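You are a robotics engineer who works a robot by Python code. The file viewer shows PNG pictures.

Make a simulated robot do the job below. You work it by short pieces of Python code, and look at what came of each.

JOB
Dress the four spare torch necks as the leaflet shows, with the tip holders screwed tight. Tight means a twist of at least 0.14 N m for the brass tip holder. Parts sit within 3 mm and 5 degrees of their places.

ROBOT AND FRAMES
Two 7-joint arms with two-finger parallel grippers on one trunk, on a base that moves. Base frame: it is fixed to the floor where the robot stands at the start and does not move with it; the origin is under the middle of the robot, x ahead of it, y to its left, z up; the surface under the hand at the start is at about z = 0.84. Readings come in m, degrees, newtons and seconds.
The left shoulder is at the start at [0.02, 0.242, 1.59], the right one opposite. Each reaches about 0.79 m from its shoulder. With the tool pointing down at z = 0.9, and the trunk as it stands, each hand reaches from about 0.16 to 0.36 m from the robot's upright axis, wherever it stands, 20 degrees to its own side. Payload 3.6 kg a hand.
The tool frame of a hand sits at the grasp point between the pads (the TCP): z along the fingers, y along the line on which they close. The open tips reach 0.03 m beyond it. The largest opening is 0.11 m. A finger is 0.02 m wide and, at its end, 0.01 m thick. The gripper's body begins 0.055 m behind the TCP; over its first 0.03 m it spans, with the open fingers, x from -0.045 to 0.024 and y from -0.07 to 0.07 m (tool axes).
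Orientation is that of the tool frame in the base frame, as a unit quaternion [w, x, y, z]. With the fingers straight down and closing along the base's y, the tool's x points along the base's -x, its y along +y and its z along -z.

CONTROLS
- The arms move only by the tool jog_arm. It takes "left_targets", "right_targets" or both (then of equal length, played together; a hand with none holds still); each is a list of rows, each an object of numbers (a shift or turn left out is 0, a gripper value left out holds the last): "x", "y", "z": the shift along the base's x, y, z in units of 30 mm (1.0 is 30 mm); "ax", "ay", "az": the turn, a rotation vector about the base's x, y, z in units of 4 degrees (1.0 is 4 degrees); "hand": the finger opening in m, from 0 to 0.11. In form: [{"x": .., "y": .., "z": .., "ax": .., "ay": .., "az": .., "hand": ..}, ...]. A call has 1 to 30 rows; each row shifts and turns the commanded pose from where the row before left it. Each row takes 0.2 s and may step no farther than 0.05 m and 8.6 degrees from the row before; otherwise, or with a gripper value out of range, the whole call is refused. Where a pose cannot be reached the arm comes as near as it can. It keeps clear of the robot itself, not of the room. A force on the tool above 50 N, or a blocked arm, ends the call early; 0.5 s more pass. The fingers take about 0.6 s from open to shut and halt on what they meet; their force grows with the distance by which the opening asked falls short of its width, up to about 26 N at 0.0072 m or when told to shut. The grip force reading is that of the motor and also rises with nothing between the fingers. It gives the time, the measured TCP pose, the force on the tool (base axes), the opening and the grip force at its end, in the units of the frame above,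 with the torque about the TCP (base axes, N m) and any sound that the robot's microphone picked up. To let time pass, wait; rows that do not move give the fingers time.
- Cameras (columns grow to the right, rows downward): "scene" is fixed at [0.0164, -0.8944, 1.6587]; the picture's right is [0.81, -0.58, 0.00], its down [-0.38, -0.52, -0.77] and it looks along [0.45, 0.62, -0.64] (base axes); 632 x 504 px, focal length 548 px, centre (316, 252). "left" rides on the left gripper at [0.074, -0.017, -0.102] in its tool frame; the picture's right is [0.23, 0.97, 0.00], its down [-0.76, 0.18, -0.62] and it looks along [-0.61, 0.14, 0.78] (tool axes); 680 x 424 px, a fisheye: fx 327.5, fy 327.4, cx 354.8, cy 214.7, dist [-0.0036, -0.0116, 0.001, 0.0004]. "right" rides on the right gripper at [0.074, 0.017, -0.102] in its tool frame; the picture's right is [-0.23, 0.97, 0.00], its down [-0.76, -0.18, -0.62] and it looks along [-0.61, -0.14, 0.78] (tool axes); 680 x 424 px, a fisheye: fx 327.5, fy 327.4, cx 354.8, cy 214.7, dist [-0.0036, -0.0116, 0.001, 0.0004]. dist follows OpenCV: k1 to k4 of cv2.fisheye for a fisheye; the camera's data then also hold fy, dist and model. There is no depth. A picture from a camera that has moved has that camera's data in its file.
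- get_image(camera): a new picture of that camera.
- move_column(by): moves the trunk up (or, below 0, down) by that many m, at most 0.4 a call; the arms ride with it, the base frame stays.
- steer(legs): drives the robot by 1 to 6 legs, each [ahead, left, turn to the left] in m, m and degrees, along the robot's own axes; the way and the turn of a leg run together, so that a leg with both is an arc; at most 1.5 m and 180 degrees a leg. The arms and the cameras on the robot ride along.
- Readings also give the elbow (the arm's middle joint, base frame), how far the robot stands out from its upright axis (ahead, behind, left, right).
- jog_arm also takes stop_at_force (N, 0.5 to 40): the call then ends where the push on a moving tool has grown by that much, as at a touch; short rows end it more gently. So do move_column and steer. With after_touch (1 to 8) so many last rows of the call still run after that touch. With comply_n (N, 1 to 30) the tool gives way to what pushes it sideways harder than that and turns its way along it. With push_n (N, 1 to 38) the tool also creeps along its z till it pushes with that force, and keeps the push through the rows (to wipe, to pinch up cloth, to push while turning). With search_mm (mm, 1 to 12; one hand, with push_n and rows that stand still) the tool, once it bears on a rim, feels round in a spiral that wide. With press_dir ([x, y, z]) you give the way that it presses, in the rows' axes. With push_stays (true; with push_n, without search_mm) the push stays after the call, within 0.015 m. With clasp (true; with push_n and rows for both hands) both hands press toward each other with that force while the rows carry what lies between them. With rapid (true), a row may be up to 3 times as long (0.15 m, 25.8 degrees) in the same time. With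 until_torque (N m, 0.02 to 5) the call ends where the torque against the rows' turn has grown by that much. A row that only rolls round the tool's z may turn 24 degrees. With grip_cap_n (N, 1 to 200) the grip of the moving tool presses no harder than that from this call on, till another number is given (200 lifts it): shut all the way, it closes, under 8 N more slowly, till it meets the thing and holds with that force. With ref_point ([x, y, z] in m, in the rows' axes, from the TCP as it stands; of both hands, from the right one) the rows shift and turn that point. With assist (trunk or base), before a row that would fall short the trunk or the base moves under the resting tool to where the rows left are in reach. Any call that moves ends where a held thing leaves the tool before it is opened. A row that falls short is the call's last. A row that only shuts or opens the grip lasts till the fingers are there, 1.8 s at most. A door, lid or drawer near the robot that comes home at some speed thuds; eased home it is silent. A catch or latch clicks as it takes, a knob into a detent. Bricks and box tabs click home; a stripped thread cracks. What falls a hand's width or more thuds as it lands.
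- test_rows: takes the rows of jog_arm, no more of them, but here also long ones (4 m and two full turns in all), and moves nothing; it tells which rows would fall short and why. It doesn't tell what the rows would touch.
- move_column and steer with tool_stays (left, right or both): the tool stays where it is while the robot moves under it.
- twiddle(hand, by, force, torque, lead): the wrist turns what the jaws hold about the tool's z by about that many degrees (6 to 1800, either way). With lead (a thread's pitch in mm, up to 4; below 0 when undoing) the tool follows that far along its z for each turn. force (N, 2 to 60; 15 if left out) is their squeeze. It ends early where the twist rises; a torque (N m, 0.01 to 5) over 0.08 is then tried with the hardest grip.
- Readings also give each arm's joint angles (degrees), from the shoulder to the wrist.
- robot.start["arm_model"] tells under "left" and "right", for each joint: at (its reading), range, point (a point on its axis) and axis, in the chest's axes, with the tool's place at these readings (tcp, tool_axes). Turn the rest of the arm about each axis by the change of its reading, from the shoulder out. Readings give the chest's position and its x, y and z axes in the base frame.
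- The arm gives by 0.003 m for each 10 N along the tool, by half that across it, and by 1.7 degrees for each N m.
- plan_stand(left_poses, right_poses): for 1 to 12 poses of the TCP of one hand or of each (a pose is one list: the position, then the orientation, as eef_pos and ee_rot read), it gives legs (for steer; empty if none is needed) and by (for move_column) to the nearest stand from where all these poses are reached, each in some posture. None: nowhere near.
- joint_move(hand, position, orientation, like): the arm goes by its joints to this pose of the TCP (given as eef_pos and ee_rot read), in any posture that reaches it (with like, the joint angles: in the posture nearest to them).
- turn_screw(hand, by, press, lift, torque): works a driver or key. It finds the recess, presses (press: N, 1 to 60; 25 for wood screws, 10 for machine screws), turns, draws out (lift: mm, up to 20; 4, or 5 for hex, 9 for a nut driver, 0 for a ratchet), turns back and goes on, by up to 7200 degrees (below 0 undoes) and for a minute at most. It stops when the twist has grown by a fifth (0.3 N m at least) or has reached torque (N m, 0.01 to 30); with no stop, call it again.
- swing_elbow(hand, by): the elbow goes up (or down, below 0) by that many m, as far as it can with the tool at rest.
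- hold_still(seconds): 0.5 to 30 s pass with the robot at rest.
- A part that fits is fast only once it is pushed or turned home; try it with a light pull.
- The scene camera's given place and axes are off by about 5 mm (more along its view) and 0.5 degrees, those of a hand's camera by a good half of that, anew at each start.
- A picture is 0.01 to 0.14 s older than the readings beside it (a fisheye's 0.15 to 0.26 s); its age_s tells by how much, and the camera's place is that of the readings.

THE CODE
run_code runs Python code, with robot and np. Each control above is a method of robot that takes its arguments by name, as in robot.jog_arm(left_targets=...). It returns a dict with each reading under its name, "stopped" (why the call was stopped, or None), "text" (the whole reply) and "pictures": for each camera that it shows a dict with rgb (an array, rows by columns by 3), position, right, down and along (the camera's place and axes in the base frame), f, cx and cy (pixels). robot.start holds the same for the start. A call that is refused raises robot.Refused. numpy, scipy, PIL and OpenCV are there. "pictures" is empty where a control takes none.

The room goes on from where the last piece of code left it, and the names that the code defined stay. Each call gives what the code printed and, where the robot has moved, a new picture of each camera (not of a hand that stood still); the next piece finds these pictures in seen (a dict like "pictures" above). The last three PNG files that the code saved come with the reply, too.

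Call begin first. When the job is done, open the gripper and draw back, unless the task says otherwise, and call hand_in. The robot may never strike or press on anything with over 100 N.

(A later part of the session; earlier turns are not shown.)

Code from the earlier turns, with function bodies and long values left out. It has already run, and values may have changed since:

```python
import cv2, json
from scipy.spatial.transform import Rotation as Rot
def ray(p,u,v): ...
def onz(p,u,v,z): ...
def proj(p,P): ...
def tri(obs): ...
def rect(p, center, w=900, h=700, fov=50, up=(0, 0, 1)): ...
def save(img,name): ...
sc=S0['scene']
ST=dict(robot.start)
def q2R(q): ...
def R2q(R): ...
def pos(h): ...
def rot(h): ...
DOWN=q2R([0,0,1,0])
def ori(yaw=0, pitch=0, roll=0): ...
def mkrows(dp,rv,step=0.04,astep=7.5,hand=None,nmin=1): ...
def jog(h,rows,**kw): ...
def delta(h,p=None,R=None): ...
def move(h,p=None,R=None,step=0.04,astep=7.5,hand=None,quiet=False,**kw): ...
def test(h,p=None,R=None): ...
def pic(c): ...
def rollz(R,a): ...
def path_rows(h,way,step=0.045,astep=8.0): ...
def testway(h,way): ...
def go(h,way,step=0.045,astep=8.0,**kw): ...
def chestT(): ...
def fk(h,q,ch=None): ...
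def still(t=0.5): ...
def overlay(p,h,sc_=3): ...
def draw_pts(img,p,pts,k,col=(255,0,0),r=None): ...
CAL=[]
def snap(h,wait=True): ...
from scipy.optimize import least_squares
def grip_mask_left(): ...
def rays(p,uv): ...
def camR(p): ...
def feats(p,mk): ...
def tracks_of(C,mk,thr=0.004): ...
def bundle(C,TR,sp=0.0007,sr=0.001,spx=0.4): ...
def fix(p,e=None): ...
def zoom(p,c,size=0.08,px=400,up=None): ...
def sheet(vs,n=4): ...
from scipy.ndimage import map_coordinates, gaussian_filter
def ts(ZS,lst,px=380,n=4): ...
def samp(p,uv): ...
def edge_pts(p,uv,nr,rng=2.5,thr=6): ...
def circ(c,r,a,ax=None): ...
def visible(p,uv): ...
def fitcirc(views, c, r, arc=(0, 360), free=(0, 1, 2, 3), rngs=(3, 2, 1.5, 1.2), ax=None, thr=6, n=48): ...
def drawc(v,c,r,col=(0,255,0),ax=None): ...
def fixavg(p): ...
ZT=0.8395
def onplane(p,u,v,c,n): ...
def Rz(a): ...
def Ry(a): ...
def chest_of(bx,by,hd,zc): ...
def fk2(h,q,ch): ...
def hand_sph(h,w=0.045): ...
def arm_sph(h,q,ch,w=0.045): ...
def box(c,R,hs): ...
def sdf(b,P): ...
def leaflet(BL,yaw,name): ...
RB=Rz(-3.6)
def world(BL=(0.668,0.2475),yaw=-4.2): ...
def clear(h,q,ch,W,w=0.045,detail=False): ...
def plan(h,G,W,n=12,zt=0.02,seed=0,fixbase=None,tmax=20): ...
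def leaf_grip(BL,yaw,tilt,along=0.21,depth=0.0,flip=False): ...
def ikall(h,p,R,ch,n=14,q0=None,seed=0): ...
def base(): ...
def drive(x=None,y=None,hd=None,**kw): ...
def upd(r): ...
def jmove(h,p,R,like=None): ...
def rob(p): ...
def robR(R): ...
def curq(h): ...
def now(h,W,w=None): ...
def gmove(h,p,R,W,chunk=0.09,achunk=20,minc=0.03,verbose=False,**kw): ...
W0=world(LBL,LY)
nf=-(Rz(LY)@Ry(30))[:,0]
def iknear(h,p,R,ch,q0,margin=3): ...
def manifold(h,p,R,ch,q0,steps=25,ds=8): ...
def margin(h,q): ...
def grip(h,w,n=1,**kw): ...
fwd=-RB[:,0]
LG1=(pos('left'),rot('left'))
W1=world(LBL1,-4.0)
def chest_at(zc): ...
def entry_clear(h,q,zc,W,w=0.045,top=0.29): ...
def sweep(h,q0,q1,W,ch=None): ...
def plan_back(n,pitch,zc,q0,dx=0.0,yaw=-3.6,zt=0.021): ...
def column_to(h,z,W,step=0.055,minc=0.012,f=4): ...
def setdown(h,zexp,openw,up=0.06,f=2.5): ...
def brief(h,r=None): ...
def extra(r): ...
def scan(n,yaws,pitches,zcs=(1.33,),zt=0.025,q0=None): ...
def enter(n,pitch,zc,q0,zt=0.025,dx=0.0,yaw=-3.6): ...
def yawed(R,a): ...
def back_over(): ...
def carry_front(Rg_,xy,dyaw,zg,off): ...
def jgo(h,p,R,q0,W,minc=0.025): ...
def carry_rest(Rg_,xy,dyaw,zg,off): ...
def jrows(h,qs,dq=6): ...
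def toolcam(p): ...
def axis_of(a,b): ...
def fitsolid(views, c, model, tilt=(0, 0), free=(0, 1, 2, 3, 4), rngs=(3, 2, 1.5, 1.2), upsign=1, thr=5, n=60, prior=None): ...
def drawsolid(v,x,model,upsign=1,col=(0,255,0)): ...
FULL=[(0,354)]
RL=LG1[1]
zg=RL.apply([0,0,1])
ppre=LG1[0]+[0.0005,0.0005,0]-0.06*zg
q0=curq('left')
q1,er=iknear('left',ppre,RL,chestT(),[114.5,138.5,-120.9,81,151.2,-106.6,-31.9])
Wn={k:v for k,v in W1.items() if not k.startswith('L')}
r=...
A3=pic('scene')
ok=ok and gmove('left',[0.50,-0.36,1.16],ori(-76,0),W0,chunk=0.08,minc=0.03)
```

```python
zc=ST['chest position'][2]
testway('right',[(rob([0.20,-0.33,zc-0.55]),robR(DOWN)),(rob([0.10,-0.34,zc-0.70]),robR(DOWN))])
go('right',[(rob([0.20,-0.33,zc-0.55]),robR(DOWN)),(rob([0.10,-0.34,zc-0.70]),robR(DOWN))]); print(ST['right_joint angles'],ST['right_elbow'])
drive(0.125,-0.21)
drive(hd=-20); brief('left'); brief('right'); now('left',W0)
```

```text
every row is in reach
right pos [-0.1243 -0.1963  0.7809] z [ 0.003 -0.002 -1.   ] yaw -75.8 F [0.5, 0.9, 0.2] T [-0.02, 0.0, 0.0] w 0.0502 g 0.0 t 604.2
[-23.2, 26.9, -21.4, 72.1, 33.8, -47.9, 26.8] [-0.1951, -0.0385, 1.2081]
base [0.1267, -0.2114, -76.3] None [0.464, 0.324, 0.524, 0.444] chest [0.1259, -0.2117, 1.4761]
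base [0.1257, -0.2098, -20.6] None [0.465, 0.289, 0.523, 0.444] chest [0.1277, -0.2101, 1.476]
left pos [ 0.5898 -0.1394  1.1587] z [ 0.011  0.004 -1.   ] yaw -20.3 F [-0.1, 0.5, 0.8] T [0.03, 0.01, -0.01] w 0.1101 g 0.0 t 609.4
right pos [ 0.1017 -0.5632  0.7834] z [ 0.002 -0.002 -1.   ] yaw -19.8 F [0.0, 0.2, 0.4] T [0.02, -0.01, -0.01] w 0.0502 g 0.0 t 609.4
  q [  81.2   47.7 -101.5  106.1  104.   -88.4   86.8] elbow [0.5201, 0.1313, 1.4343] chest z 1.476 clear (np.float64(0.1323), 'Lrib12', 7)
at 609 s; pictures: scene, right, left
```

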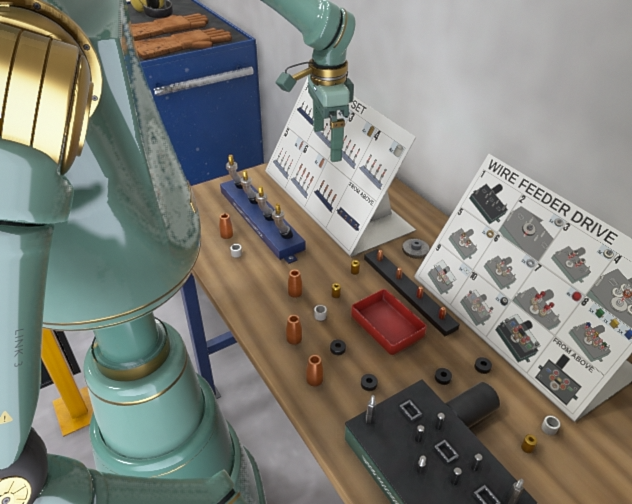

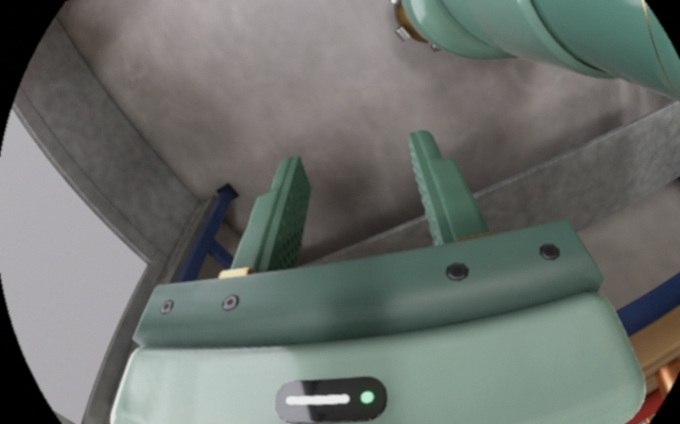

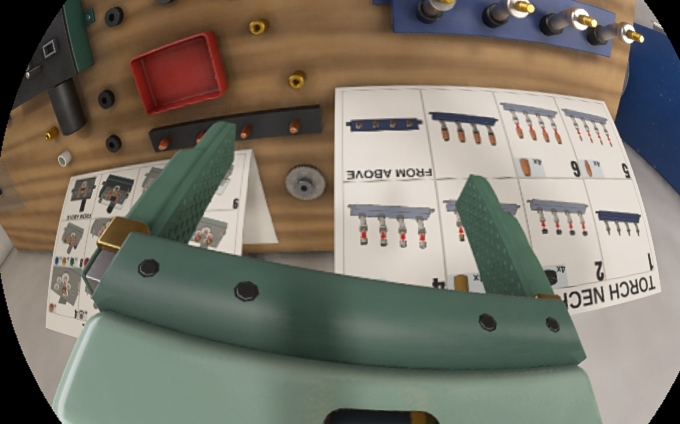

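```python
BODY=np.array([(0,424),(0,330),(88,290),(95,222),(135,226),(330,263),(480,285),(568,292),(600,350),(680,424)])
def make_mask(p,held=None):
    T=toolcam(p); m=np.full((424,680),255,np.uint8); cv2.fillPoly(m,[BODY],0); w=p['w']
    for sy in(-1,1):
        for z0,z1,th in((0.005,0.032,0.011),(-0.06,0.012,0.019)):
            P=np.array([(x_,sy*y_,z) for x_ in(-0.011,0.011) for y_ in(w/2-0.0005,w/2+th) for z in(z0,z1)])
            cv2.fillConvexPoly(m,cv2.convexHull(proj(T,P).round().astype(np.int32)),0)
    if held is not None:
        c,up,hh,r=held; a=np.linspace(0,6.283,24)
        P=np.vstack([circ(c,r+0.0005,a,up),circ(c-up*hh,r+0.0005,a,up)]); cv2.fillConvexPoly(m,cv2.convexHull(proj(T,P).round().astype(np.int32)),0)
    yy,xx=np.mgrid[:424,:680]; m[np.hypot(xx-354.8,yy-214.7)>335]=0
    return cv2.erode(m,np.ones((3,3),np.uint8))
def look(held=None):
    p=snap('left'); q=fixavg(p); q['mask']=make_mask(p,held); return q
FAR=[(-85,85)]; NEAR=[(105,255)]
PART=dict(
 ring=dict(h=0.012,r=0.015,model=[(0,0.0149,FAR),(0,0.006,FULL),(0.012,0.0149,NEAR)]),
 brass=dict(h=0.0265,r=0.009,model=[(0.001,0.0088,[(-70,70)]),(0,0.0043,FULL),(0.0265,0.009,NEAR)]),
 white=dict(h=0.020,r=0.012,model=[(0,0.0122,FAR),(0,0.0095,FULL),(0.020,0.012,NEAR)]),
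 noz=dict(h=0.056,r=0.015,model=[(0,0.0108,FULL),(0,0.008,FULL),(0.056,0.015,NEAR)]))
def locate(kind,xy,p,z=None,rngs=(6,4,2,1.5,1.2)):
    K=PART[kind]; z=ZT+K['h'] if z is None else z; best=None
    # coarse search on edge strength, then fit
    g=np.arange(-0.012,0.0121,0.001); G=np.linalg.norm(np.stack([cv2.Sobel(cv2.GaussianBlur(p['rgb'].astype(np.float32),(0,0),0.8),-1,*d) for d in((1,0),(0,1))],-1).reshape(424,680,6),axis=2)
    G=np.sqrt(G)*(p['mask']>0); a0=np.arctan2(xy[1]-p['position'][1],xy[0]-p['position'][0])
    P=np.vstack([circ([0,0,z-d],r,a0+np.radians(np.concatenate([np.arange(lo,hi,10) for lo,hi in arcs]))) for d,r,arcs in K['model']])
    off=np.array([(xy[0]+a,xy[1]+b_,0) for a in g for b_ in g]); uv=proj(p,off[:,None]+P[None])
    S=map_coordinates(G,[uv[...,1].ravel(),uv[...,0].ravel()],order=1).reshape(len(off),-1).mean(1); c=off[S.argmax()]
    f=fitsolid([p],[c[0],c[1],z],K['model'],free=(0,1),rngs=(2,1.5,1.2),thr=3)
    return f
def show(p,c,fits,size=0.07,px=500):
    v=zoom(p,c,size,px)
    for x_,model in fits: drawsolid(v,x_,model)
    return v
upd(robot.move_column(by=1.35-ST['chest position'][2]))
grip('left',0.048)
ok=gmove('left',[0.455,-0.37,0.97],ori(-20,0),W0,chunk=0.12,achunk=30)
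move('left',[0.455,-0.37,0.92],ori(-20,0),stop_at_force=4)
p=look(); f=locate('ring',(0.455,-0.37),p); print(f)
print(fitcirc([p],f[0][:3],0.006,free=(0,1,3)),fitcirc([p],f[0][:3],0.0149,arc=(-85,85),free=(3,)),fitcirc([p],f[0][:3]-[0,0,0.012],0.0149,arc=(105,255),free=(2,)))
save(show(p,f[0][:3],[(f[0],PART['ring']['model'])]),'a.png'); save(np.where(p['mask'][...,None]>0,p['rgb'],p['rgb']//3),'b.png')
```

```text
left pos [ 0.4537 -0.3706  0.9717] z [-0.005 -0.003 -1.   ] yaw -20.3 F [0.0, -0.1, 1.3] T [-0.01, -0.01, 0.0] w 0.048 g 0.0 t 616.1
  q [  71.3    5.4 -100.8   88.3   96.5  -92.2  115. ] elbow [0.5153, -0.0968, 1.2354] chest z 1.3526 clear (np.float64(0.131), 'table', 7)
left pos [ 0.4549 -0.3708  0.9196] z [ 0.001  0.004 -1.   ] yaw -19.7 F [-0.3, 0.2, -0.2] T [-0.02, -0.03, -0.02] w 0.048 g 0.0 t 618.5
(array([ 0.4522, -0.3694,  0.8515,  0.    ,  0.    ]), 0.24, 115)
(array([ 0.4523, -0.3694,  0.8515,  0.0062]), 0.11560094782123331, 48) (array([ 0.4522, -0.3694,  0.8515,  0.0149]), 0.1587689988506491, 23) (array([ 0.4522, -0.3694,  0.8398,  0.0149]), 0.10052614914134558, 20)
at 619 s; pictures: scene, right, left, a.png, b.png
```

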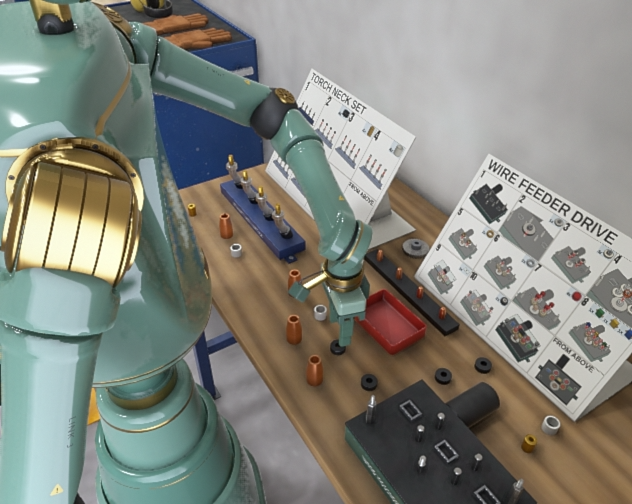

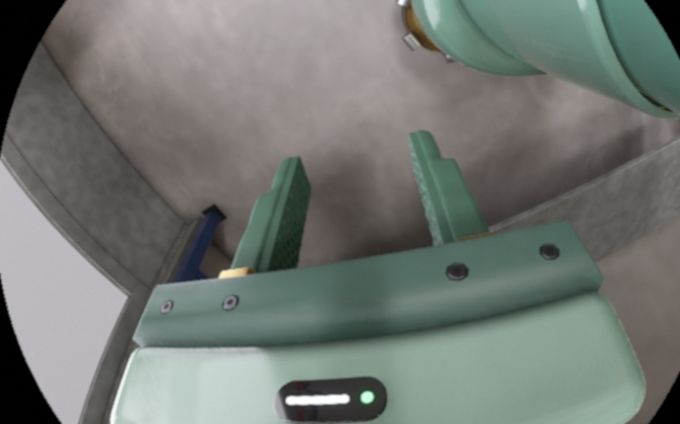

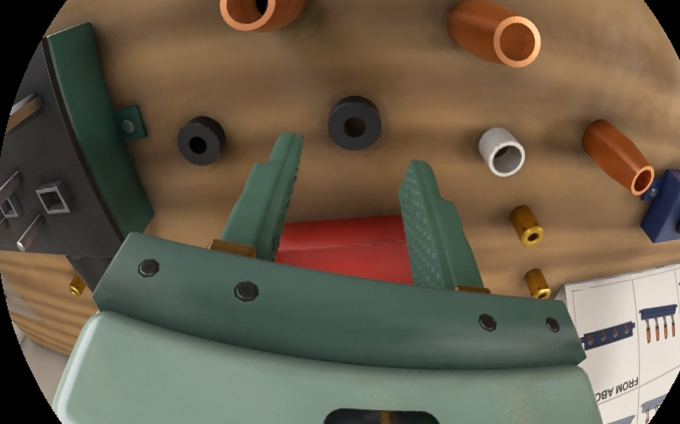

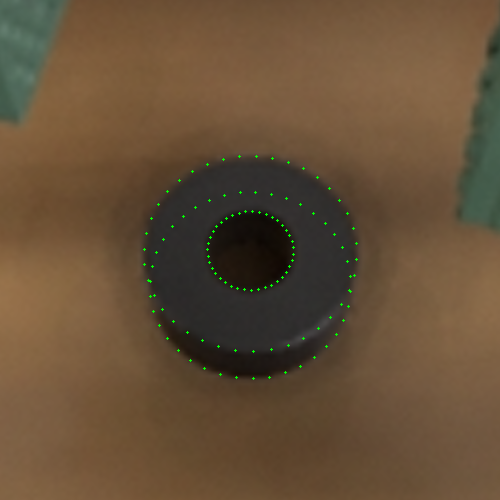

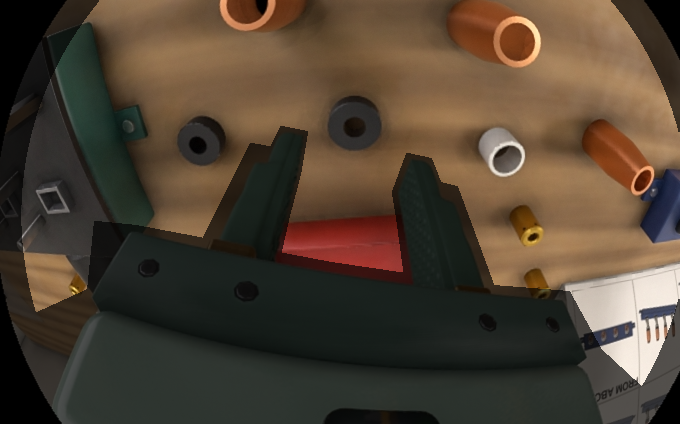

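```python
PART['ring']['model'][1]=(0,0.0062,FULL)
TC=toolcam(dict(CAL[0])); CAMT=TC['position']; CAMR=camR(TC)
def tool_of(p):
    R=camR(p)@CAMR.T; return p['position']-R@CAMT,R
def rel(h,dp,step=0.02,rv=(0,0,0),**kw): return jog(h,mkrows(dp,rv,step),**kw)
HELD={}
def inhand(kind,c0,up0,p=None):
    p=snap('left') if p is None else p; T=toolcam(p); T['mask']=make_mask(p); K=PART[kind]
    t0=(np.arctan(up0[0]/up0[2]),np.arctan(up0[1]/up0[2]))
    f=fitsolid([T],c0,K['model'],t0,upsign=-1,rngs=(2.5,1.5,1.2),thr=3,prior=lambda z:[(z[2]-c0[2])/0.0015*0.4,(z[3]-t0[0])/0.03*0.4,(z[4]-t0[1])/0.01*0.4])
    v=rect(T,f[0][:3]+[0,0,K['h']/2],500,500,2*np.degrees(np.arctan(max(0.025,K['h']*0.7)/0.14)),up=(0,0,-1)); drawsolid(v,f[0],K['model'],-1)
    HELD.update(kind=kind,c=f[0][:3].copy(),up=-axis_of(*f[0][3:]),fit=f); print('in hand',f[0][:3]*1000,'tilt',np.degrees(f[0][3:]).round(1),f[1:]); return v
def held(): K=PART[HELD['kind']]; return (HELD['c'],HELD['up'],K['h'],K['r'])
def pick(kind,xy,yaw,ztip,cap=18,openw=None,ztop=None,lift=0.03):
    K=PART[kind]; ztop=ZT+K['h'] if ztop is None else ztop; R=ori(yaw,0); openw=2*K['r']+0.018 if openw is None else openw
    move('left',[*xy,ztop+0.048],R,hand=openw,quiet=True,stop_at_force=4)
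    p=look(); f=locate(kind,xy,p,ztop); t,Rt=tool_of(p); d=f[0][:2]-t[:2]; print('found',f[0][:2],f[1:],'off',d*1000)
    v0=show(p,f[0][:3],[(f[0],K['model'])])
    if f[1]>0.45 or f[2]<50: save(v0,'a.png'); print('poor fit'); return False
    rv=(R*Rot.from_matrix(Rt).inv()).as_rotvec(degrees=True)
    rel('left',[*d,0],rv=rv); r=rel('left',[0,0,ztip+0.03-t[2]],step=0.005,stop_at_force=3)
    if r['stopped']: brief('left'); return False
    p=look(); f=locate(kind,f[0][:2],p,ztop); t,Rt=tool_of(p); d=f[0][:2]-t[:2]; print('at grasp off',d*1000,f[1:],'tcp z',t[2].round(4))
    if np.linalg.norm(d)>0.005: save(show(p,f[0][:3],[(f[0],K['model'])]),'a.png'); print('moved?'); return False
    if np.linalg.norm(d)>0.0006: rel('left',[*d,0])
    grip('left',0.0,grip_cap_n=cap); still(0.5); brief('left')
    c0=np.array([0,0,t[2]-ztop]); up0=Rt.T@[0,0,1]
    rel('left',[0,0,lift],step=0.008); v=inhand(kind,c0,up0); brief('left'); save(sheet([v0,v],2),'a.png')
    return abs(ST['left_grip_width']-2*K['r'])<0.003
ok=pick('ring',(0.4522,-0.3694),-20,ZT+0.002); print(ok)
```

```text
found [ 0.4534 -0.3693] (0.15, 115) off [1.485  0.4719]
at grasp off [-1.302  -0.1693] (0.2, 115) tcp z 0.87
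left pos [ 0.454  -0.3695  0.8706] z [-0.004  0.001 -1.   ] yaw -20.4 F [-0.8, -0.8, 2.7] T [0.01, -0.02, 0.0] w 0.0289 g 16.9 t 625.4
in hand [-0.0655  0.4336 19.6119] tilt [-0.4  0.3] (0.19, 99)
left pos [ 0.4515 -0.3693  0.9002] z [-0.004  0.001 -1.   ] yaw -20.4 F [0.1, 0.4, -0.5] T [0.0, -0.02, -0.01] w 0.0289 g 17.7 t 627.1
True
at 627 s; pictures: scene, left, a.png
```

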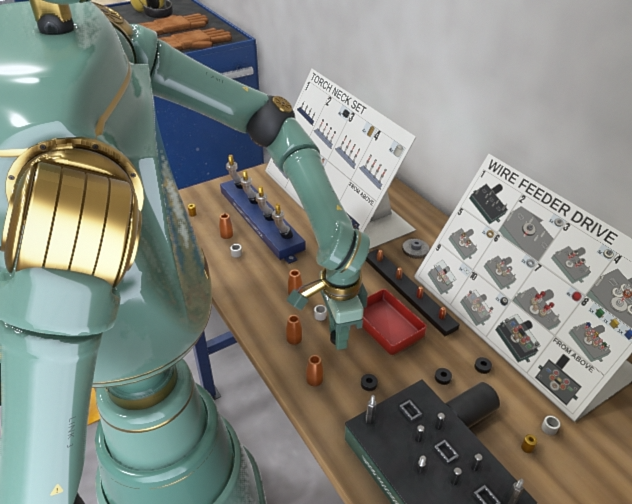

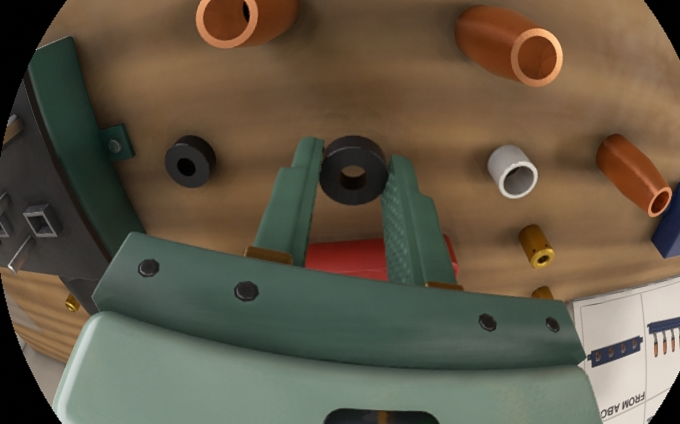

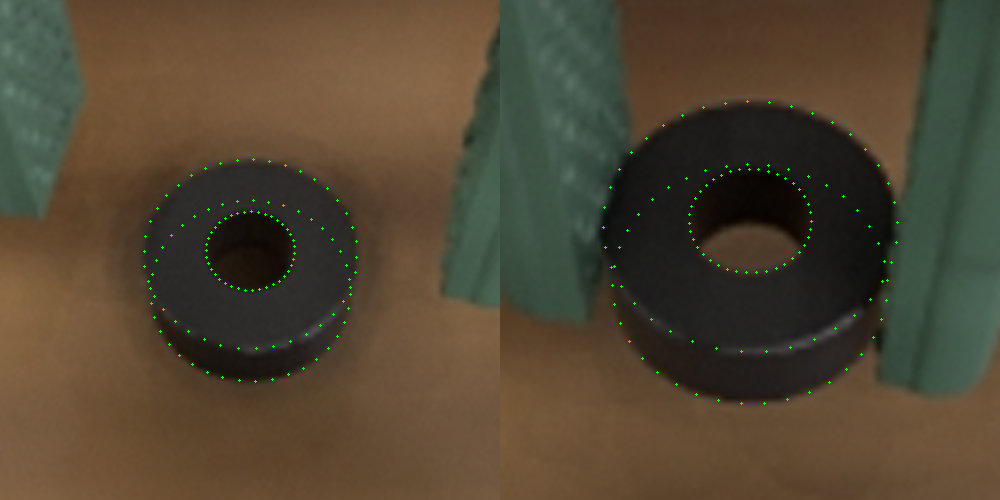

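```python
NECK=np.array([[0.5405,0.1894],[0.5355,0.1096],[0.5306,0.0298],[0.5257,-0.0499]])
BARE=[(0.939,0.0135,[(35,325)]),(0.9635,0.0044,[(-100,100)])]
NM=[list(BARE) for _ in range(4)]
def localize(p,rngs=(4,2.5,1.5,1.2),extra_=()):
    t=np.zeros(3); C=[(np.array([*NECK[k],z]),r,arcs) for k in range(4) for z,r,arcs in NM[k]]
    for rng in rngs:
        data=[]
        for c,r,arcs in C:
            a0=np.arctan2(c[1]-p['position'][1],c[0]-p['position'][0]); a=a0+np.radians(np.concatenate([np.arange(lo,hi+0.1,7.5) for lo,hi in arcs]))
            P=circ(c,r,a); uv=proj(p,P-t); tg=proj(p,circ(c,r,a+0.01)-t)-uv; nr=np.stack([tg[:,1],-tg[:,0]],1); nr/=np.linalg.norm(nr,axis=1)[:,None]
            E,ok,g=edge_pts(p,uv,nr,rng,4); ok&=visible(p,uv)&(uv[:,0]>4)&(uv[:,0]<675)&(uv[:,1]>4)
            if ok.sum()>2: data.append((P[ok],E[ok],nr[ok]))
        P,E,nr=[np.vstack([d[i] for d in data]) for i in range(3)]
        o=least_squares(lambda t:np.concatenate([((proj(p,P-t)-E)*nr).sum(1),t/0.001*0.4]),t,loss='cauchy',f_scale=0.4,x_scale=0.001); t=o.x
    q=dict(p); q['position']=p['position']+t; q['t']=t; q['fit']=(round(float(np.median(np.abs(o.fun))),2),len(o.fun)); return q
def bottom_of(p,depth=None):
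    t,R=tool_of(p); depth=PART[HELD['kind']]['h'] if depth is None else depth
    return t+R@(HELD['c']-HELD['up']*depth),R@HELD['up']
def overlay_necks(p,k,size=0.11,px=600):
    v=zoom(p,[*NECK[k],0.96],size,px)
    for j in range(4):
        for z,r,_ in NM[j]: drawc(v,[*NECK[j],z],r)
    return v
def servo(k,zb,tol=0.0004,n=4):
    for i in range(n):
        p=localize(look(held())); b_,up=bottom_of(p); e=np.array([*NECK[k],zb])-b_
        tilt=np.degrees(np.cross(up,[0,0,1])); print(' err mm',(e*1000).round(2),'tilt',tilt[:2].round(2),'t',(p['t']*1000).round(1),p['fit'])
        if np.linalg.norm(e[:2])<tol and abs(e[2])<0.002 and np.linalg.norm(tilt)<0.6: break
        if i==n-1: break
        rv=tilt if np.linalg.norm(tilt)>0.5 else np.zeros(3); t,R=tool_of(p)
        rel('left',e-np.cross(np.radians(rv),b_-t),step=0.01,rv=rv,stop_at_force=4)
    return p,e
def over(k,zb,yaw=-10):
    off=HELD['c'][2]+PART[HELD['kind']]['h']; zs=max(1.0+off,zb+off+0.012)
    if pos('left')[2]<zs-0.005: move('left',[*pos('left')[:2],zs],None,quiet=True)
    ok=gmove('left',[*NECK[k],zs],ori(yaw,0),W0,chunk=0.15,achunk=40,minc=0.015)
    if ok: move('left',[*NECK[k],zb+off],ori(yaw,0),step=0.01,quiet=True,stop_at_force=4)
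    return ok
ok=over(0,0.9635+0.008)
p,e=servo(0,0.9635+0.005); save(overlay_necks(p,0,0.2,900),'a.png')
```

```text
left pos [0.5422 0.1863 1.03  ] z [ 0.002  0.002 -1.   ] yaw -9.6 F [-0.3, -0.4, -0.7] T [0.02, -0.02, -0.01] w 0.0289 g 17.4 t 634.3
  q [ 71.7 102.1 -97.7 115.  101.9 -74.1  46.3] elbow [0.3185, 0.3085, 1.3576] chest z 1.347 clear (np.float64(0.0458), 'rack', 1)
 err mm [-1.07 -1.17 -5.26] tilt [-0.41  0.52] t [-0.4  0.2  1.2] (0.14, 189)
 err mm [ 0.8  -0.24  0.38] tilt [-0.06 -0.31] t [-0.9  0.2  0.2] (0.14, 183)
 err mm [-0.32  0.35  0.55] tilt [-0.08 -0.26] t [-1.   0.6 -0.9] (0.19, 188)
 err mm [-0.33  0.27  0.56] tilt [-0.09 -0.26] t [-0.9  0.6 -1. ] (0.17, 188)
at 639 s; pictures: scene, left, a.png
```

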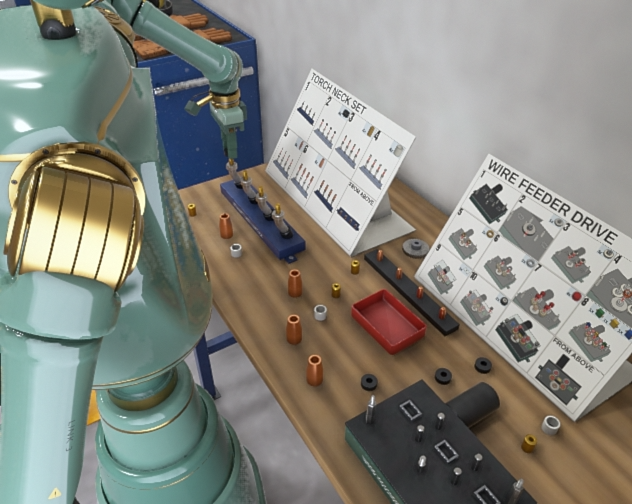

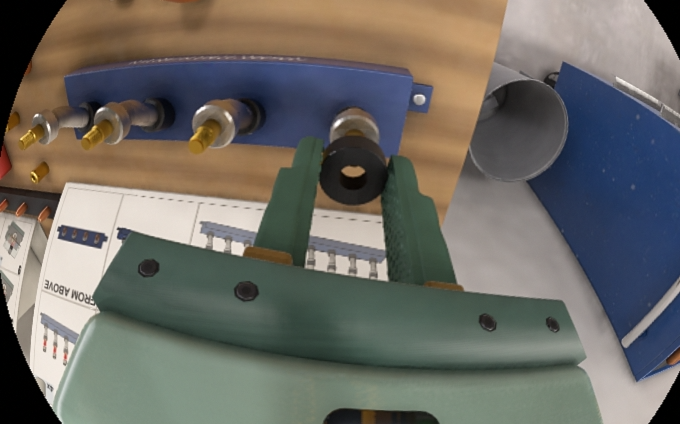

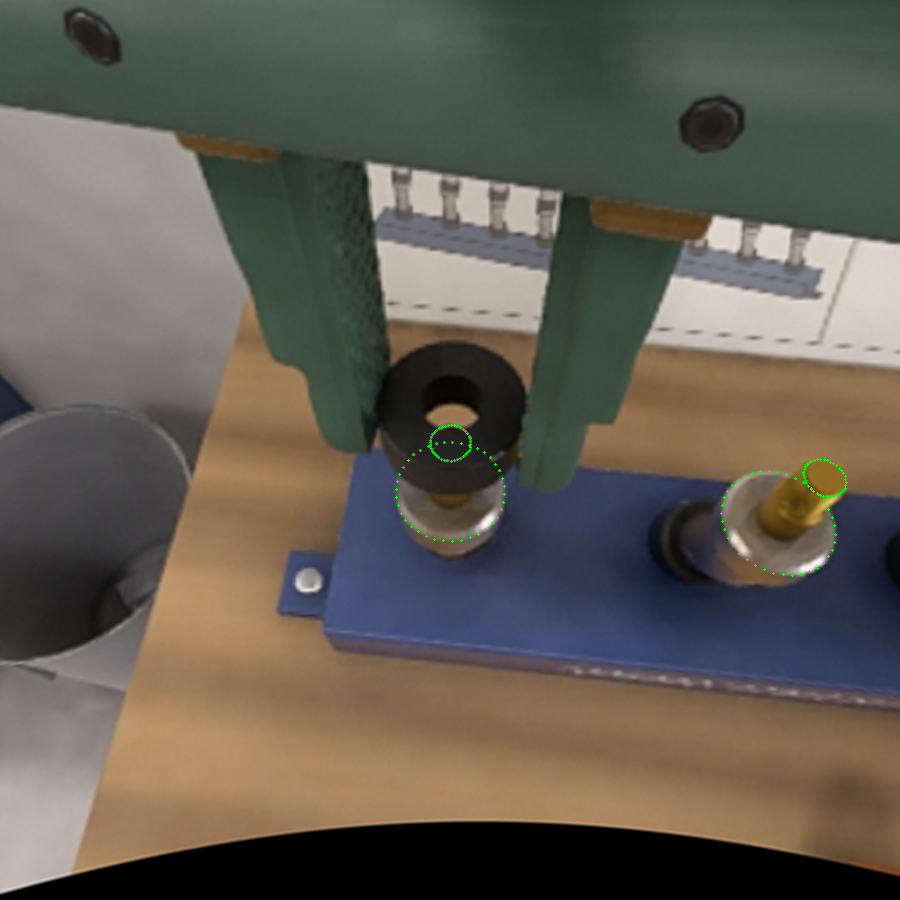

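```python
def status(k):
    p=localize(look(held())); b_,up=bottom_of(p); print(' bottom z %.4f off'%b_[2],((b_[:2]-NECK[k])*1000).round(2),'F',ST['left_contact_force'],'T',ST['left_ft_torque'],'w',ST['left_grip_width'],p['fit']); return p,b_
r=rel('left',[0,0,-0.012],step=0.002,stop_at_force=4); p,b_=status(0)
if not r['stopped']:
    r=rel('left',[0,0,0.939-b_[2]-0.002],step=0.002,stop_at_force=4); p,b_=status(0)
save(overlay_necks(p,0,0.08,600),'a.png')
```

```text
bottom z 0.9564 off [ 0.01 -0.21] F [0.7, -0.4, -0.8] T [0.04, -0.03, 0.01] w 0.0289 (0.17, 176)
  >> stopped in row 10 (left hand): touch
 bottom z 0.9395 off [0.39 0.62] F [0.8, -1.5, 0.5] T [-0.04, -0.04, -0.01] w 0.0289 (0.16, 135)
at 645 s; pictures: scene, left, a.png
```

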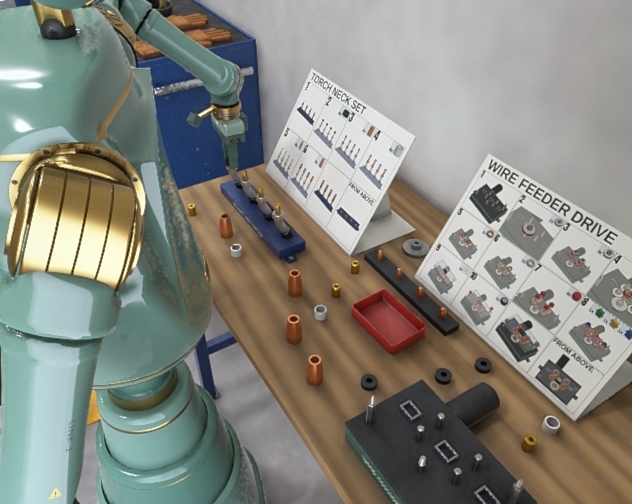

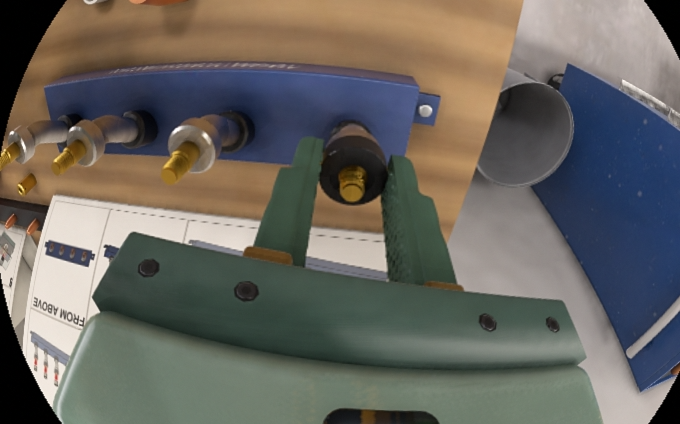

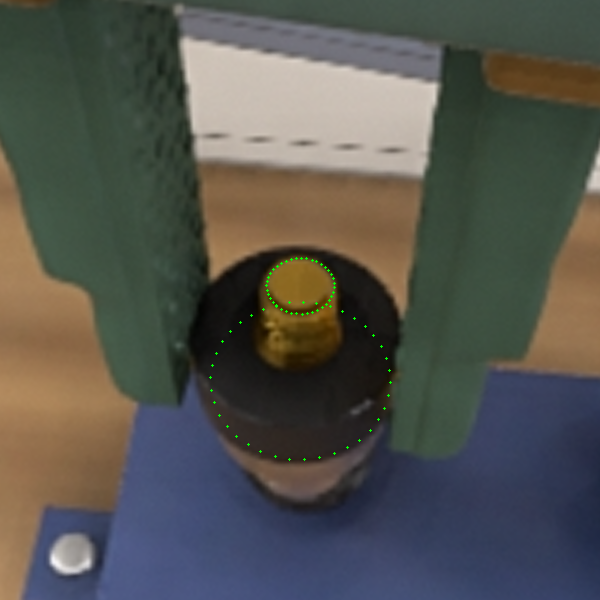

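```python
r=upd(robot.jog_arm(left_targets=[{}]*8,push_n=10)); brief('left'); p,b_=status(0)
def release(openw,up):
    grip('left',ST['left_grip_width']+0.006); grip('left',openw); r=rel('left',[0,0,up],step=0.01,stop_at_force=4); brief('left'); return r
release(0.044,0.045)
RINGED=[(0.951,0.0149,[(-85,85)]),(0.939,0.0149,[(105,255)]),(0.9635,0.0044,[(-100,100)])]
NM[0]=[RINGED[2]]
p=localize(look()); f=fitsolid([p],[*NECK[0],0.951],[PART['ring']['model'][i] for i in(0,2)],free=(0,1,2)); print(f)
NM[0]=list(RINGED); save(overlay_necks(p,0,0.08,600),'a.png')
```

```text
left pos [0.5404 0.19   0.9691] z [-0.006 -0.001 -1.   ] yaw -10.1 F [1.4, -0.9, 8.5] T [0.01, -0.08, 0.0] w 0.0289 g 17.4 t 646.3
 bottom z 0.9391 off [0.44 0.52] F [1.4, -0.4, 9.4] T [-0.01, -0.06, -0.02] w 0.0289 (0.2, 131)
left pos [0.5408 0.1894 1.0111] z [-0.006 -0.001 -1.   ] yaw -10.1 F [0.0, 0.2, 0.2] T [0.01, 0.0, 0.0] w 0.0439 g 0.1 t 650.8
(array([0.5411, 0.1898, 0.9505, 0.    , 0.    ]), 0.1, 53)
at 651 s; pictures: scene, left, a.png
```

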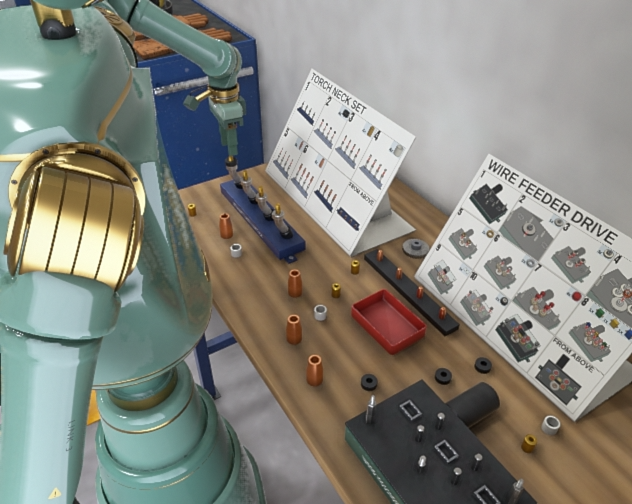

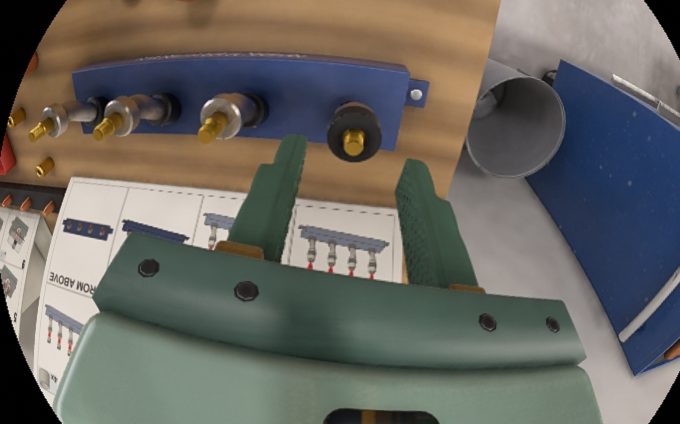

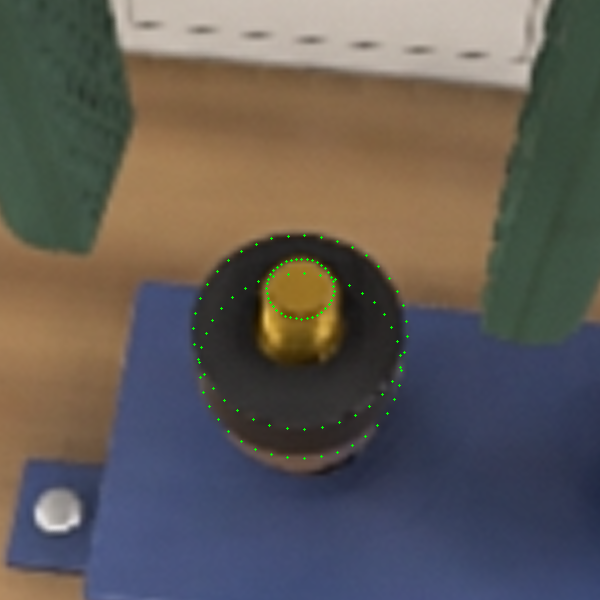

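```python
def norm_nm(e): return e if len(e)==5 else (*e,0.0,0.0)
def localize(p,rngs=(4,2.5,1.5,1.2)):
    t=np.zeros(3); C=[(np.array([NECK[k][0]+dx,NECK[k][1]+dy,z]),r,arcs) for k in range(4) for z,r,arcs,dx,dy in map(norm_nm,NM[k])]
    for rng in rngs:
        data=[]
        for c,r,arcs in C:
            a0=np.arctan2(c[1]-p['position'][1],c[0]-p['position'][0]); a=a0+np.radians(np.concatenate([np.arange(lo,hi+0.1,7.5) for lo,hi in arcs]))
            P=circ(c,r,a); uv=proj(p,P-t); tg=proj(p,circ(c,r,a+0.01)-t)-uv; nr=np.stack([tg[:,1],-tg[:,0]],1); nr/=np.linalg.norm(nr,axis=1)[:,None]
            E,ok,g=edge_pts(p,uv,nr,rng,4); ok&=visible(p,uv)&(uv[:,0]>4)&(uv[:,0]<675)&(uv[:,1]>4)
            if ok.sum()>2: data.append((P[ok],E[ok],nr[ok]))
        P,E,nr=[np.vstack([d[i] for d in data]) for i in range(3)]
        o=least_squares(lambda t:np.concatenate([((proj(p,P-t)-E)*nr).sum(1),t/0.001*0.4]),t,loss='cauchy',f_scale=0.4,x_scale=0.001); t=o.x
    q=dict(p); q['position']=p['position']+t; q['t']=t; q['fit']=(round(float(np.median(np.abs(o.fun))),2),len(o.fun)); return q
def overlay_necks(p,k,size=0.11,px=600):
    v=zoom(p,[*NECK[k],0.96],size,px)
    for j in range(4):
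        for z,r,_,dx,dy in map(norm_nm,NM[j]): drawc(v,[NECK[j][0]+dx,NECK[j][1]+dy,z],r)
    return v
def note_ring(k):
    NM[k]=[RINGED[2]]; p=localize(look())
    f=fitsolid([p],[*NECK[k],0.951],[PART['ring']['model'][i] for i in(0,2)],free=(0,1,2)); 
    g=fitsolid([p],[*NECK[k],0.951],[PART['ring']['model'][i] for i in(0,2)],free=(0,1)); d=g[0][:2]-NECK[k]
    print('ring',k+1,'top z %.4f'%f[0][2],'off',(d*1000).round(2),f[1:])
    NM[k]=[(*RINGED[0],*d),(*RINGED[1],*d),RINGED[2]]; return overlay_necks(p,k,0.08,500)
note_ring(0)
move('left',[*pos('left')[:2],1.05],None,quiet=True)
ok=gmove('left',[0.50,-0.44,1.04],ori(-45,5),W0,chunk=0.15,achunk=40); grip('left',0.09)
p=look(); SV=p
v=rect(p,[0.55,-0.55,0.85],1400,1000,100); SVr=v; save(v,'a.png')
```

```text
ring 1 top z 0.9504 off [0.4  0.47] (0.13, 54)
left pos [ 0.5027 -0.4378  1.0384] z [ 0.052 -0.056 -0.997] yaw -45.1 F [0.3, -0.2, 0.2] T [0.01, 0.01, -0.01] w 0.0439 g 0.0 t 661.0
  q [ 76.5  -2.7 -91.2  74.3 101.7 -99.4  84.1] elbow [0.506, -0.1385, 1.2594] chest z 1.3467 clear (np.float64(0.1783), 'tips', 7)
at 662 s; pictures: scene, left, a.png
```

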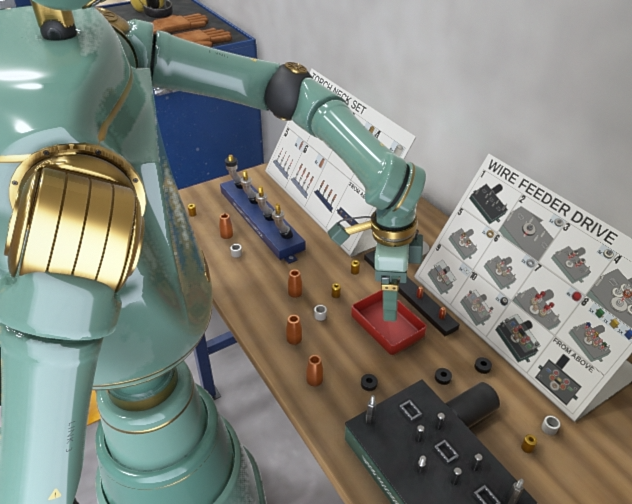

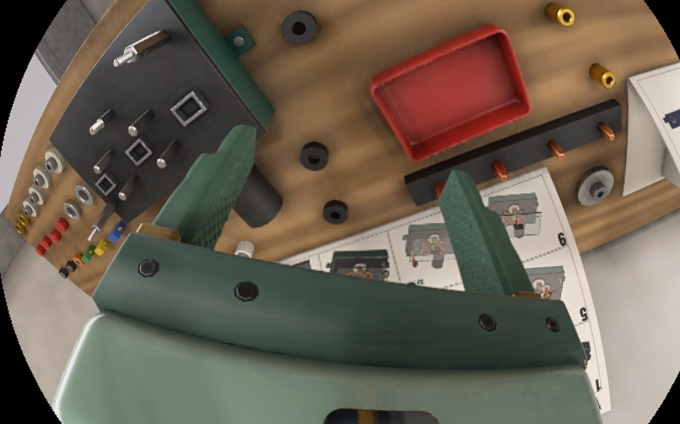

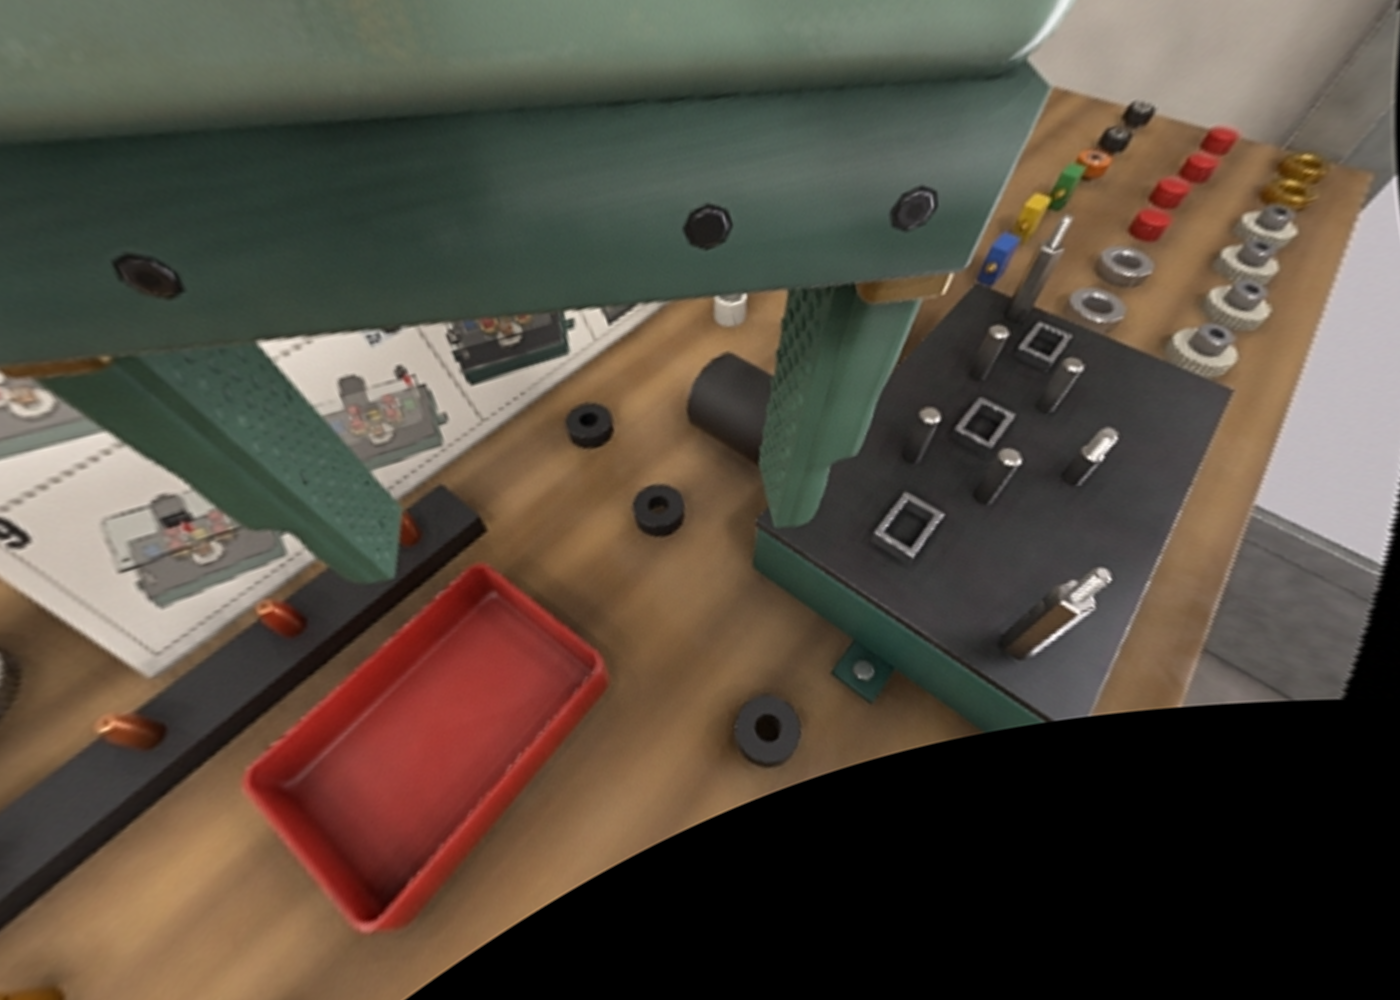

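```python
for n,uv,z in [('blk1',(768,727),0.8515),('blk2',(659,504),0.8515),('blk3',(590,417),0.8515),('boxfoot',(755,567),ZT),('white3',(731,297),0.8595),('tab',(863,670),0.844)]: print(n,onz(SVr,*uv,z))
print('box corner',tri([(SVr,758,523),(sc,421,381)]),'far',tri([(SVr,1231,391),(SVr,1231,391.01)])[0] if 0 else onz(SVr,1231,391,0.885),onz(SVr,980,283,0.885))
print('post',tri([(SVr,1103,574),(sc,372,396)]),'pin',tri([(SVr,930,414),(sc,441,414)]),'post2',tri([(SVr,1065,217),(sc,520,480)]))
print('motor',tri([(SVr,725,355),(sc,499,400)]),onz(SVr,690,395,0.862))
print('tray',[onz(SVr,*uv,0.865).round(3) for uv in [(246,780),(478,565),(607,675),(368,930)]])
```

```text
blk1 [ 0.449  -0.4655  0.8515]
blk2 [ 0.5669 -0.5328  0.8515]
blk3 [ 0.6451 -0.5595  0.8515]
boxfoot [ 0.5022 -0.5373  0.8395]
white3 [ 0.6361 -0.7059  0.8595]
tab [ 0.4259 -0.5186  0.844 ]
box corner (array([ 0.5002, -0.5332,  0.8879]), [0.0031650455515939385, 0.0031650455515940114]) far [ 0.3301 -0.7786  0.885 ] [ 0.4879 -0.791   0.885 ]
post (array([ 0.3769, -0.5438,  0.9575]), [0.0035263194368158556, 0.003526319436815882]) pin (array([ 0.4582, -0.6131,  0.9243]), [0.0023276510334194036, 0.002327651033419416]) post2 (array([ 0.4537, -0.7584,  0.9554]), [0.00382951675324974, 0.0038295167532499588])
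motor (array([ 0.5873, -0.6319,  0.8776]), [0.0042773940556409635, 0.004277394055640905]) [ 0.5986 -0.6052  0.862 ]
tray [array([ 0.613, -0.315,  0.865]), array([ 0.612, -0.441,  0.865]), array([ 0.52 , -0.438,  0.865]), array([ 0.528, -0.314,  0.865])]
at 662 s; pictures: none, as the robot has not moved
```

```python
W0['box']=box([0.42,-0.66,0.865],RB,[0.083,0.13,0.025]); W0['pins']=box([0.425,-0.665,0.9],RB,[0.04,0.06,0.03])
W0['post1']=box([0.375,-0.546,0.9],RB,[0.008,0.008,0.06]); W0['post2']=box([0.456,-0.765,0.9],RB,[0.008,0.012,0.06])
W0['motor']=box([0.547,-0.636,0.868],RB,[0.055,0.028,0.028]); W0['tray']=box([0.568,-0.377,0.852],np.eye(3),[0.047,0.066,0.014])
W0['tips']=box([0.668,-0.33,0.86],RB,[0.02,0.135,0.022]); W0['rack']=box([0.545,0.07,0.852],RB,[0.036,0.18,0.013])
def set_necks(ztop):
    for k in range(4): W0['neck%d'%k]=box([*NECK[k],(ztop[k]+0.86)/2],RB,[0.015,0.015,(ztop[k]-0.86)/2])
set_necks([0.9635]*4)
NOZ={1:(0.4474,0.0621),2:(0.468,-0.19),3:(0.369,-0.40),4:(0.401,-0.30)}
for k,xy in NOZ.items(): W0['noz%d'%k]=box([*xy,0.868],RB,[0.014,0.014,0.028])
def precheck(xy,z,yaw,w=0.048,skip=()):
    q,er=iknear('left',np.array([*xy,z]),ori(yaw,0),chestT(),curq('left'))
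    W={k:v for k,v in W0.items() if k not in skip and k!='table'}; W={'table':box([0,0,-5],np.eye(3),[1,1,1]),**W}
    c=clear('left',q,chestT(),W,w,True); print('precheck',yaw,q.round(),'err %.1f'%er,c); return er<1 and c[0]>0.012
def stand(y):
    if abs(base()[1]-y)<0.02: return
    if pos('left')[2]<1.055: move('left',[*pos('left')[:2],1.06],None,quiet=True)
    tgt=np.array([0.50,base()[1]+0.12,max(1.06,pos('left')[2])])
    gmove('left',tgt,ori(-20,0),W0,chunk=0.15,achunk=40,minc=0.015)
    drive(0.126,y)
grip('left',0.048); stand(-0.54)
for yaw in(-20,-45,-65): precheck((0.449,-0.4655),ZT+0.032,yaw)
```

```text
left pos [ 0.5002 -0.088   1.0615] z [ 0.002 -0.    -1.   ] yaw -19.8 F [-0.2, -0.4, -0.6] T [0.03, -0.07, -0.01] w 0.0482 g 0.1 t 668.9
  q [ 76.8  63.4 -94.4 134.  102.  -98.2 102.8] elbow [0.4844, 0.1953, 1.301] chest z 1.3489 clear (np.float64(0.0793), 'neck3', 7)
base [0.1227, -0.545, -20.6] None [0.362, 0.307, 0.568, 0.442] chest [0.1387, -0.5481, 1.3473]
precheck -20 [  52.   44. -102.  113.   68.  -81.  105.] err 0.0 (np.float64(0.0274), 'post1', 18)
precheck -45 [  54.   44. -104.  113.   68.  -80.   81.] err 0.0 (np.float64(0.0272), 'post1', 16)
precheck -65 [  56.   44. -107.  113.   68.  -78.   61.] err 0.0 (np.float64(0.0194), 'post1', 14)
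at 671 s; pictures: scene, right, left
```

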